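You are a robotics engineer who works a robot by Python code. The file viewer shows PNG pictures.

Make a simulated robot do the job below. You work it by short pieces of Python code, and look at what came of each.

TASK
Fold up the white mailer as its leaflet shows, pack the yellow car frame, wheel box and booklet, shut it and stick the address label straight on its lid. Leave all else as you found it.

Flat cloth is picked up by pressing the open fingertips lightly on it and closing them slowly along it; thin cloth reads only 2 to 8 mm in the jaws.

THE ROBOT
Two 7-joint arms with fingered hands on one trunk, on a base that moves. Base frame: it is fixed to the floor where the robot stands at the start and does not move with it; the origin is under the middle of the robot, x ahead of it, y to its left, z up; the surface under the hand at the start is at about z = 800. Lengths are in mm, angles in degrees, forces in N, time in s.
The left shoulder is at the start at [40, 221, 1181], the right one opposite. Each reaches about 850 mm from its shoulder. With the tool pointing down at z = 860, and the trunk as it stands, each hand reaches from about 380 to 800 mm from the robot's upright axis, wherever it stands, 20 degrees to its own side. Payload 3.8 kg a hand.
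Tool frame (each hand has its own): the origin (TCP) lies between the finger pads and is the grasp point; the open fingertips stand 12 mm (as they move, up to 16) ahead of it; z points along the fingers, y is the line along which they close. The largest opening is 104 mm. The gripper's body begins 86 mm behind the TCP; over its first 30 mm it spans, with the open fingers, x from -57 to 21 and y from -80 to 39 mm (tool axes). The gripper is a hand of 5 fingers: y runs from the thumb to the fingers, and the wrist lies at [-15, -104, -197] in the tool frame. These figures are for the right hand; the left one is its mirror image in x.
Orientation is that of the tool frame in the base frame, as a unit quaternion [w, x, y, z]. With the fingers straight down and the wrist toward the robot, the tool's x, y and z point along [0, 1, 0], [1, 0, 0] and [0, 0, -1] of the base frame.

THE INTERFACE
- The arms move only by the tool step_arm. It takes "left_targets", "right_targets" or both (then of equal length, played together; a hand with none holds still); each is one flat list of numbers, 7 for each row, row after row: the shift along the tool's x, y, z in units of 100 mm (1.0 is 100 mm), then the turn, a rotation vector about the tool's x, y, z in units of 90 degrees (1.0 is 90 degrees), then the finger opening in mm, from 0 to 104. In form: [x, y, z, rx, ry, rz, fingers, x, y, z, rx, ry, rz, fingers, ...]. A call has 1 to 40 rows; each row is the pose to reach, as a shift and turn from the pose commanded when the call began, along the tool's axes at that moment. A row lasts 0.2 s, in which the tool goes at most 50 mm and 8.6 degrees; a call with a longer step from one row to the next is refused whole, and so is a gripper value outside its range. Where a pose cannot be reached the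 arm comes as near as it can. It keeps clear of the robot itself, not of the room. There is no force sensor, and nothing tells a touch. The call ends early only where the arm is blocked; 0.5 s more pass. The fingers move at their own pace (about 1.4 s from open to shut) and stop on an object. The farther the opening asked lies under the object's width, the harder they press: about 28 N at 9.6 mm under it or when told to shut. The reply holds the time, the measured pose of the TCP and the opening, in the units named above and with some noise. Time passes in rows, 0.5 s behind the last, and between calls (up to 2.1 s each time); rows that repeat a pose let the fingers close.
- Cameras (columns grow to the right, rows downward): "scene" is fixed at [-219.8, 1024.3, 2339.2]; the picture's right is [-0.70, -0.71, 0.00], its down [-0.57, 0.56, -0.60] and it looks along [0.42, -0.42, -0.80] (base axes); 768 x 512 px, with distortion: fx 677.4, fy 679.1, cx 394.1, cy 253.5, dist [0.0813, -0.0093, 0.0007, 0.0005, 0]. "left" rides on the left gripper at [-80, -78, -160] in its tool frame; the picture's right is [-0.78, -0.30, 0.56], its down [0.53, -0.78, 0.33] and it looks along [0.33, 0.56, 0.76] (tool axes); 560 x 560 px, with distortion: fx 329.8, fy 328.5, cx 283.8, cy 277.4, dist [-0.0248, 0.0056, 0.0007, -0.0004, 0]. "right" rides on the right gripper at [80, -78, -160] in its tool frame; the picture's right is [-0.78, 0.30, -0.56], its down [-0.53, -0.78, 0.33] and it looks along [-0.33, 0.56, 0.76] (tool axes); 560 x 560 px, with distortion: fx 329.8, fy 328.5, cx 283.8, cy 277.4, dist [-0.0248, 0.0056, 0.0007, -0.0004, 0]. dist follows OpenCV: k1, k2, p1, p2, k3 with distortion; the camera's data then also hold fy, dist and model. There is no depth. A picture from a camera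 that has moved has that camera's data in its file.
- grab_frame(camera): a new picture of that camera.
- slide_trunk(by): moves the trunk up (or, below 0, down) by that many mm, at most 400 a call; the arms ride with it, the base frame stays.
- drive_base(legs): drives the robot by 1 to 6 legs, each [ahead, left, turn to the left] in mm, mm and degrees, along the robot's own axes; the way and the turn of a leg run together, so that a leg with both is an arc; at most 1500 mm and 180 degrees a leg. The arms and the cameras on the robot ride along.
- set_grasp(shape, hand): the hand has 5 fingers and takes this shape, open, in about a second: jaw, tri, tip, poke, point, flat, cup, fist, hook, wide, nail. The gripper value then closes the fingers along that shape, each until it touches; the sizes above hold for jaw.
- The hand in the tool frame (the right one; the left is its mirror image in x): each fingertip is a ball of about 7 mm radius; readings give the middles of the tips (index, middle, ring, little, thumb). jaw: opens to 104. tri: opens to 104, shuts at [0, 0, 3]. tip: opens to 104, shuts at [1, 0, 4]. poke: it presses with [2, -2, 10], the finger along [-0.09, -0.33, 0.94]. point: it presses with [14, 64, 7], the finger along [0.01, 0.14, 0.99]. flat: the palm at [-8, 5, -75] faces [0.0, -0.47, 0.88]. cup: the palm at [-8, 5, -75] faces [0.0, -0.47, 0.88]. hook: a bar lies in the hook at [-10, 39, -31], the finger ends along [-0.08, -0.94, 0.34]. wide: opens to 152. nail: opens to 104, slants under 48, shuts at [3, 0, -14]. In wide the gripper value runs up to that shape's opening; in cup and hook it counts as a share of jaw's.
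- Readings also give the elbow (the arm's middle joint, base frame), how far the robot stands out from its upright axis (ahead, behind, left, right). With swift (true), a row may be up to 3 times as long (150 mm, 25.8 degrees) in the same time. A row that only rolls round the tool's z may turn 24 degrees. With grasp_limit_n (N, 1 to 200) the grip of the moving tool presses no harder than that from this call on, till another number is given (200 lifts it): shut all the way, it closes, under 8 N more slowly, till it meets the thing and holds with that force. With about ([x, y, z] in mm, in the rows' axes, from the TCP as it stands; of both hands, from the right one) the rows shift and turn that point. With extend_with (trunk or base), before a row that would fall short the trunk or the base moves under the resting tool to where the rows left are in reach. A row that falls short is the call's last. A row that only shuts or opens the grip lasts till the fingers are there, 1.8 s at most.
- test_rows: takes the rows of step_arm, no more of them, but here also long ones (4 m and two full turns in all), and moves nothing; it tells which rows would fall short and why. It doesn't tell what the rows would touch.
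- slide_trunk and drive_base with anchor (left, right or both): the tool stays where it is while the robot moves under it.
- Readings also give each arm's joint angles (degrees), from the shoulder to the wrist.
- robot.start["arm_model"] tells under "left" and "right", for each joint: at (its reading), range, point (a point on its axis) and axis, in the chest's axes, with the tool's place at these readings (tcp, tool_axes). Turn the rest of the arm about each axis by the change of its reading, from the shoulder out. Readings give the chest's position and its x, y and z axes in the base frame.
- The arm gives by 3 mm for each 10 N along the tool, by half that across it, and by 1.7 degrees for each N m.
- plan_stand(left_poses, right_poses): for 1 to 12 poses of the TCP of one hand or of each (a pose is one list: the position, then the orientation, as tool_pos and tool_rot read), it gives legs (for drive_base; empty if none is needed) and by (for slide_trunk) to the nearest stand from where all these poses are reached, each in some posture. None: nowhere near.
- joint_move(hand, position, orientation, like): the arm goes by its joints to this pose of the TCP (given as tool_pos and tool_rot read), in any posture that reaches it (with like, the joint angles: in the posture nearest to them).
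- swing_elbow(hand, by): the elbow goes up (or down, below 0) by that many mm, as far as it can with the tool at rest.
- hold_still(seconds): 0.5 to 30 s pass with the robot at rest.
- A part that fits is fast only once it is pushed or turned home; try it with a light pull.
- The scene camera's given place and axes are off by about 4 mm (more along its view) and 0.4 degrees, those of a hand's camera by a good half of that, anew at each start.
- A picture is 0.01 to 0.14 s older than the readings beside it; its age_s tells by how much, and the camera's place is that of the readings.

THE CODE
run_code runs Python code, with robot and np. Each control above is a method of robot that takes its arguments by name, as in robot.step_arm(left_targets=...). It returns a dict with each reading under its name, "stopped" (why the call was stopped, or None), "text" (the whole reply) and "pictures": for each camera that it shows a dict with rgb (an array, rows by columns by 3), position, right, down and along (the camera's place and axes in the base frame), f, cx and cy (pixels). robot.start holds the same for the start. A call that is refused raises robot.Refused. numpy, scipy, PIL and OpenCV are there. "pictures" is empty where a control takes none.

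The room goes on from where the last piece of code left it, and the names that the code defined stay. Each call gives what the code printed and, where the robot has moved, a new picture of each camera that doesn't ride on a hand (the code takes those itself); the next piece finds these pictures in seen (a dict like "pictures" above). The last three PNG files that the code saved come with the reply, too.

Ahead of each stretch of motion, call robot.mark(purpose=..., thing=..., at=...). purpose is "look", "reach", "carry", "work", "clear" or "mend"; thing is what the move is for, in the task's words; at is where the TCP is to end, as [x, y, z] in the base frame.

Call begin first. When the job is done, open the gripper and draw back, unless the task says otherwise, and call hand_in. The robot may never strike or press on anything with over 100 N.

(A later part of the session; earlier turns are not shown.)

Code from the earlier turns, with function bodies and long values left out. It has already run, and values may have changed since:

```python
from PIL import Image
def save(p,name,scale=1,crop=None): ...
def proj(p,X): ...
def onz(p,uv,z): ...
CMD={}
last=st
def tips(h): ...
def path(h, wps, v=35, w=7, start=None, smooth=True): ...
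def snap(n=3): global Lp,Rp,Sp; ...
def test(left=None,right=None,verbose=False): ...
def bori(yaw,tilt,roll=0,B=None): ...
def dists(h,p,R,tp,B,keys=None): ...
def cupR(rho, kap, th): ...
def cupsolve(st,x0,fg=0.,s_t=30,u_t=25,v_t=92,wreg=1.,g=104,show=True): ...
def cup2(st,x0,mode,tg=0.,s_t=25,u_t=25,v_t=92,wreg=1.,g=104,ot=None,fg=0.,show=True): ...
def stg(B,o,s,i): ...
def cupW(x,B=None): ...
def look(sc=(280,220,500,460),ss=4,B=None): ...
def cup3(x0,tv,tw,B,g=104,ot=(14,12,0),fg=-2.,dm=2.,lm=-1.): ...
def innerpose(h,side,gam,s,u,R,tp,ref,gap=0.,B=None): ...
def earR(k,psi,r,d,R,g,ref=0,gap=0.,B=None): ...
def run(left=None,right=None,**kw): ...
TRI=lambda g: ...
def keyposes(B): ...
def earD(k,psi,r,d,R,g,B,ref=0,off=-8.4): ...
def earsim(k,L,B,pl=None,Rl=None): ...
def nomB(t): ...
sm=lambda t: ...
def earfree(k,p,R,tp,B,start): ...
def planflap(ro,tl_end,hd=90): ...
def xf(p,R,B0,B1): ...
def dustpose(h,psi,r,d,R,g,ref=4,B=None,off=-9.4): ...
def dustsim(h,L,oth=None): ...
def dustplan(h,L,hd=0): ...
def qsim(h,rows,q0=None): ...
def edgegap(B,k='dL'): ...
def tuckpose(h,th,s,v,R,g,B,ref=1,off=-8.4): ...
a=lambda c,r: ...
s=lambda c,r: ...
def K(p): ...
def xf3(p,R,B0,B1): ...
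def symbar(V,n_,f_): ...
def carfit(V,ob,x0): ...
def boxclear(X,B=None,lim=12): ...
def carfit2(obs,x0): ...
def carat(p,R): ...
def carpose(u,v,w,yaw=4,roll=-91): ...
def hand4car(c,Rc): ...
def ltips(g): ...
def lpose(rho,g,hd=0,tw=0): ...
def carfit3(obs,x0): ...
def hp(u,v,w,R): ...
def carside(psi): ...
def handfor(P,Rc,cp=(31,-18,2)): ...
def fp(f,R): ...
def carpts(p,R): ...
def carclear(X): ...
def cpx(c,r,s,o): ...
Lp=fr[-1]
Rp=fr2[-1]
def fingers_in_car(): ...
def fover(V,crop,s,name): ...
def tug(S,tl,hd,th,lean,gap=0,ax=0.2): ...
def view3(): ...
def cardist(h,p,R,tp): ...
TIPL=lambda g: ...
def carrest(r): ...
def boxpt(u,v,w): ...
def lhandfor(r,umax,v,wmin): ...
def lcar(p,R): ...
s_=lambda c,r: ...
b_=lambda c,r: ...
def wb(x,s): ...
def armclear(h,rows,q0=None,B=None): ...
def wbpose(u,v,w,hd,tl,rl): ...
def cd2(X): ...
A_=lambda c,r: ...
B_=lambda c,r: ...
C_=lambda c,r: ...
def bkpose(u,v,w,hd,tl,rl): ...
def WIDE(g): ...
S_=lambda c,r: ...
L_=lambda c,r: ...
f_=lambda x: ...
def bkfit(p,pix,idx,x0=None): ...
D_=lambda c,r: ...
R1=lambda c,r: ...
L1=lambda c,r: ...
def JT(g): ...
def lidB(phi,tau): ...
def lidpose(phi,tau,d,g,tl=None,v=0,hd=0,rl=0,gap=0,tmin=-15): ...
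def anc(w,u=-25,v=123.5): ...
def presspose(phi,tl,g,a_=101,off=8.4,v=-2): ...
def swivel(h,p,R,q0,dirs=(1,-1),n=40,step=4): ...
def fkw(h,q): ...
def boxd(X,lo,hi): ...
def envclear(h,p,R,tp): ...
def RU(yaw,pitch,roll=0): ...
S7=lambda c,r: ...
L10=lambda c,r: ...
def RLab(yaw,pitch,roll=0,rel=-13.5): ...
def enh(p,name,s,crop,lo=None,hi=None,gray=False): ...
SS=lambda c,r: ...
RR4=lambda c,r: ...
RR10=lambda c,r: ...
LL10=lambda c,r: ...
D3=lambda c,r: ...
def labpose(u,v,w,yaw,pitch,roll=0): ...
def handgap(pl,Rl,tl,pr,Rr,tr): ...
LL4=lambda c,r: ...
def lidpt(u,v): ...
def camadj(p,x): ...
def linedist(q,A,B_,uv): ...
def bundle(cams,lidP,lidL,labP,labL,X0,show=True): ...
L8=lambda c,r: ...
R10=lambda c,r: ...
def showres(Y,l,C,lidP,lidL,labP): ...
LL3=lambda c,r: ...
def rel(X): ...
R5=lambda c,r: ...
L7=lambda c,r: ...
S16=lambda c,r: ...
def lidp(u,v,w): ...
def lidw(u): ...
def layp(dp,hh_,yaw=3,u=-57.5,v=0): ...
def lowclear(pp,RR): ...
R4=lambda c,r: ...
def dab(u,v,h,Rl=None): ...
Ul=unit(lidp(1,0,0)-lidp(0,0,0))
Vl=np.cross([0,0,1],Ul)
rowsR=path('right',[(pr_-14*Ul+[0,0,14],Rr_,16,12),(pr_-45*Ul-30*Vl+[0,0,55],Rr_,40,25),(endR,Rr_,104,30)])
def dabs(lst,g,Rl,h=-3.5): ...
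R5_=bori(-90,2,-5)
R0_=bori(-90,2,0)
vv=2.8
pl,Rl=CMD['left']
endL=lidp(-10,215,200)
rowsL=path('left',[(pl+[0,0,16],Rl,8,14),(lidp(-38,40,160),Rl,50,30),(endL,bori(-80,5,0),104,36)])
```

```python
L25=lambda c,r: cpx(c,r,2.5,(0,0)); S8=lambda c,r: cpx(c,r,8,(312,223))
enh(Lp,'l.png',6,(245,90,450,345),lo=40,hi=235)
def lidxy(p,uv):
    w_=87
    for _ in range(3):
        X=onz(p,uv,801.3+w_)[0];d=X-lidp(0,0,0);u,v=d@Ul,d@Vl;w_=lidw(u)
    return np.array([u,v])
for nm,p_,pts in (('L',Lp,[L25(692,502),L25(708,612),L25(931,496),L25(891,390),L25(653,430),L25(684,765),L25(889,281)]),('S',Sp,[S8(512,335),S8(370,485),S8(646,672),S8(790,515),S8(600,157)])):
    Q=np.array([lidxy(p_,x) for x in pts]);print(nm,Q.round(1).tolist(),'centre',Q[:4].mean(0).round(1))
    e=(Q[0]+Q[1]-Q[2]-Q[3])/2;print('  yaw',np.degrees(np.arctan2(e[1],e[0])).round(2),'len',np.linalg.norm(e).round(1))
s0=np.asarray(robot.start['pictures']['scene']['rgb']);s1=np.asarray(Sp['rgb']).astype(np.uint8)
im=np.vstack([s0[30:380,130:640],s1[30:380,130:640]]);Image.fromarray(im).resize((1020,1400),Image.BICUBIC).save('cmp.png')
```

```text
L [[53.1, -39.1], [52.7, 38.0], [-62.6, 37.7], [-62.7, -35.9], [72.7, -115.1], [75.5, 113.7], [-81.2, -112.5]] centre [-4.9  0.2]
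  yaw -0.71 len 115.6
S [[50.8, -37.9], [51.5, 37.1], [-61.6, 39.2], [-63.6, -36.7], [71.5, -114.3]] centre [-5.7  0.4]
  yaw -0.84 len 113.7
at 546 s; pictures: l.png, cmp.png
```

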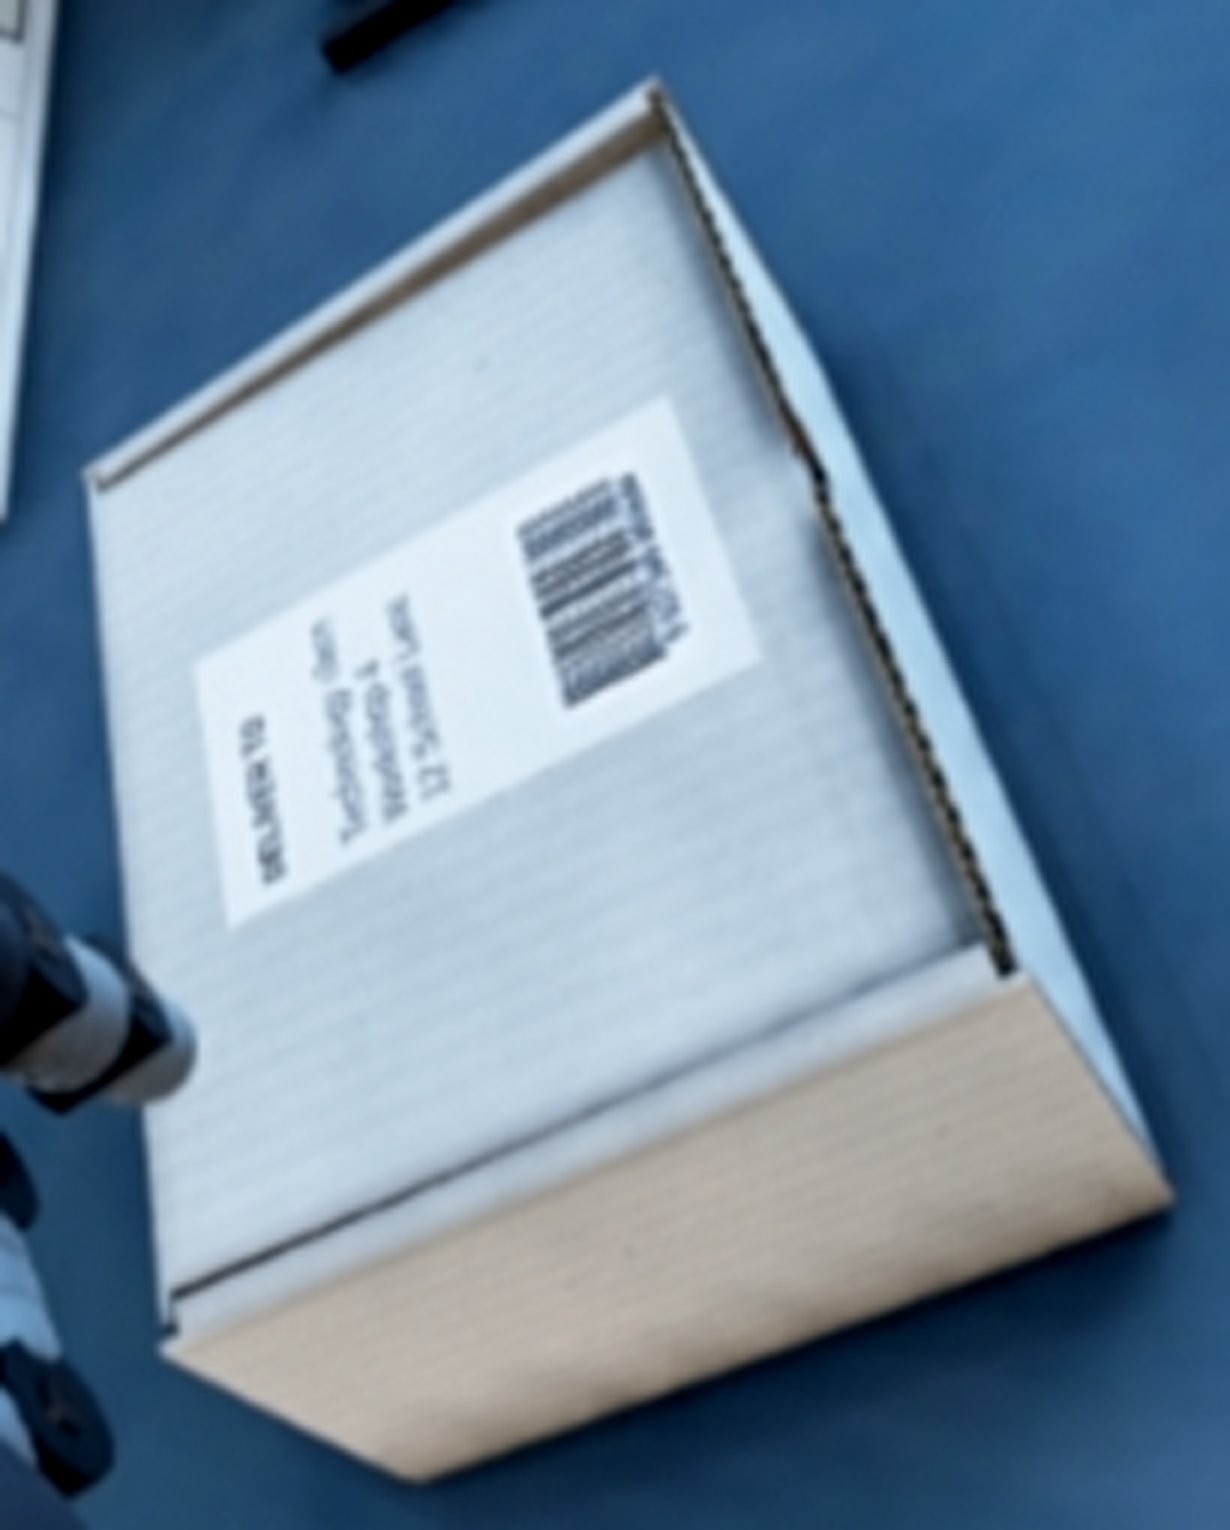

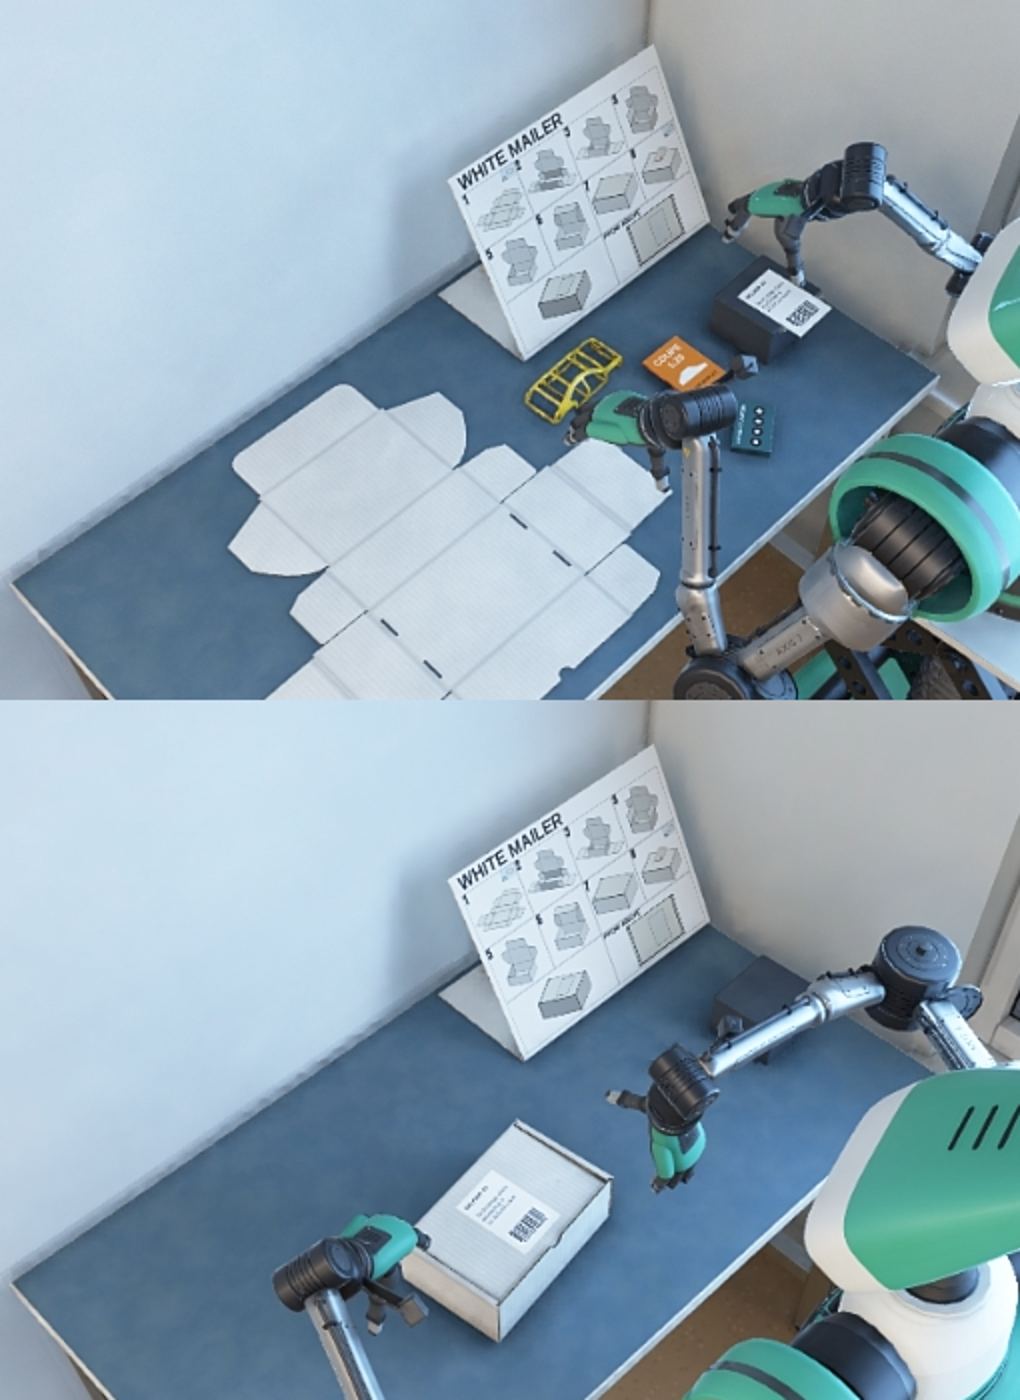

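Request:
hand_in()

```text
Handed in.
```

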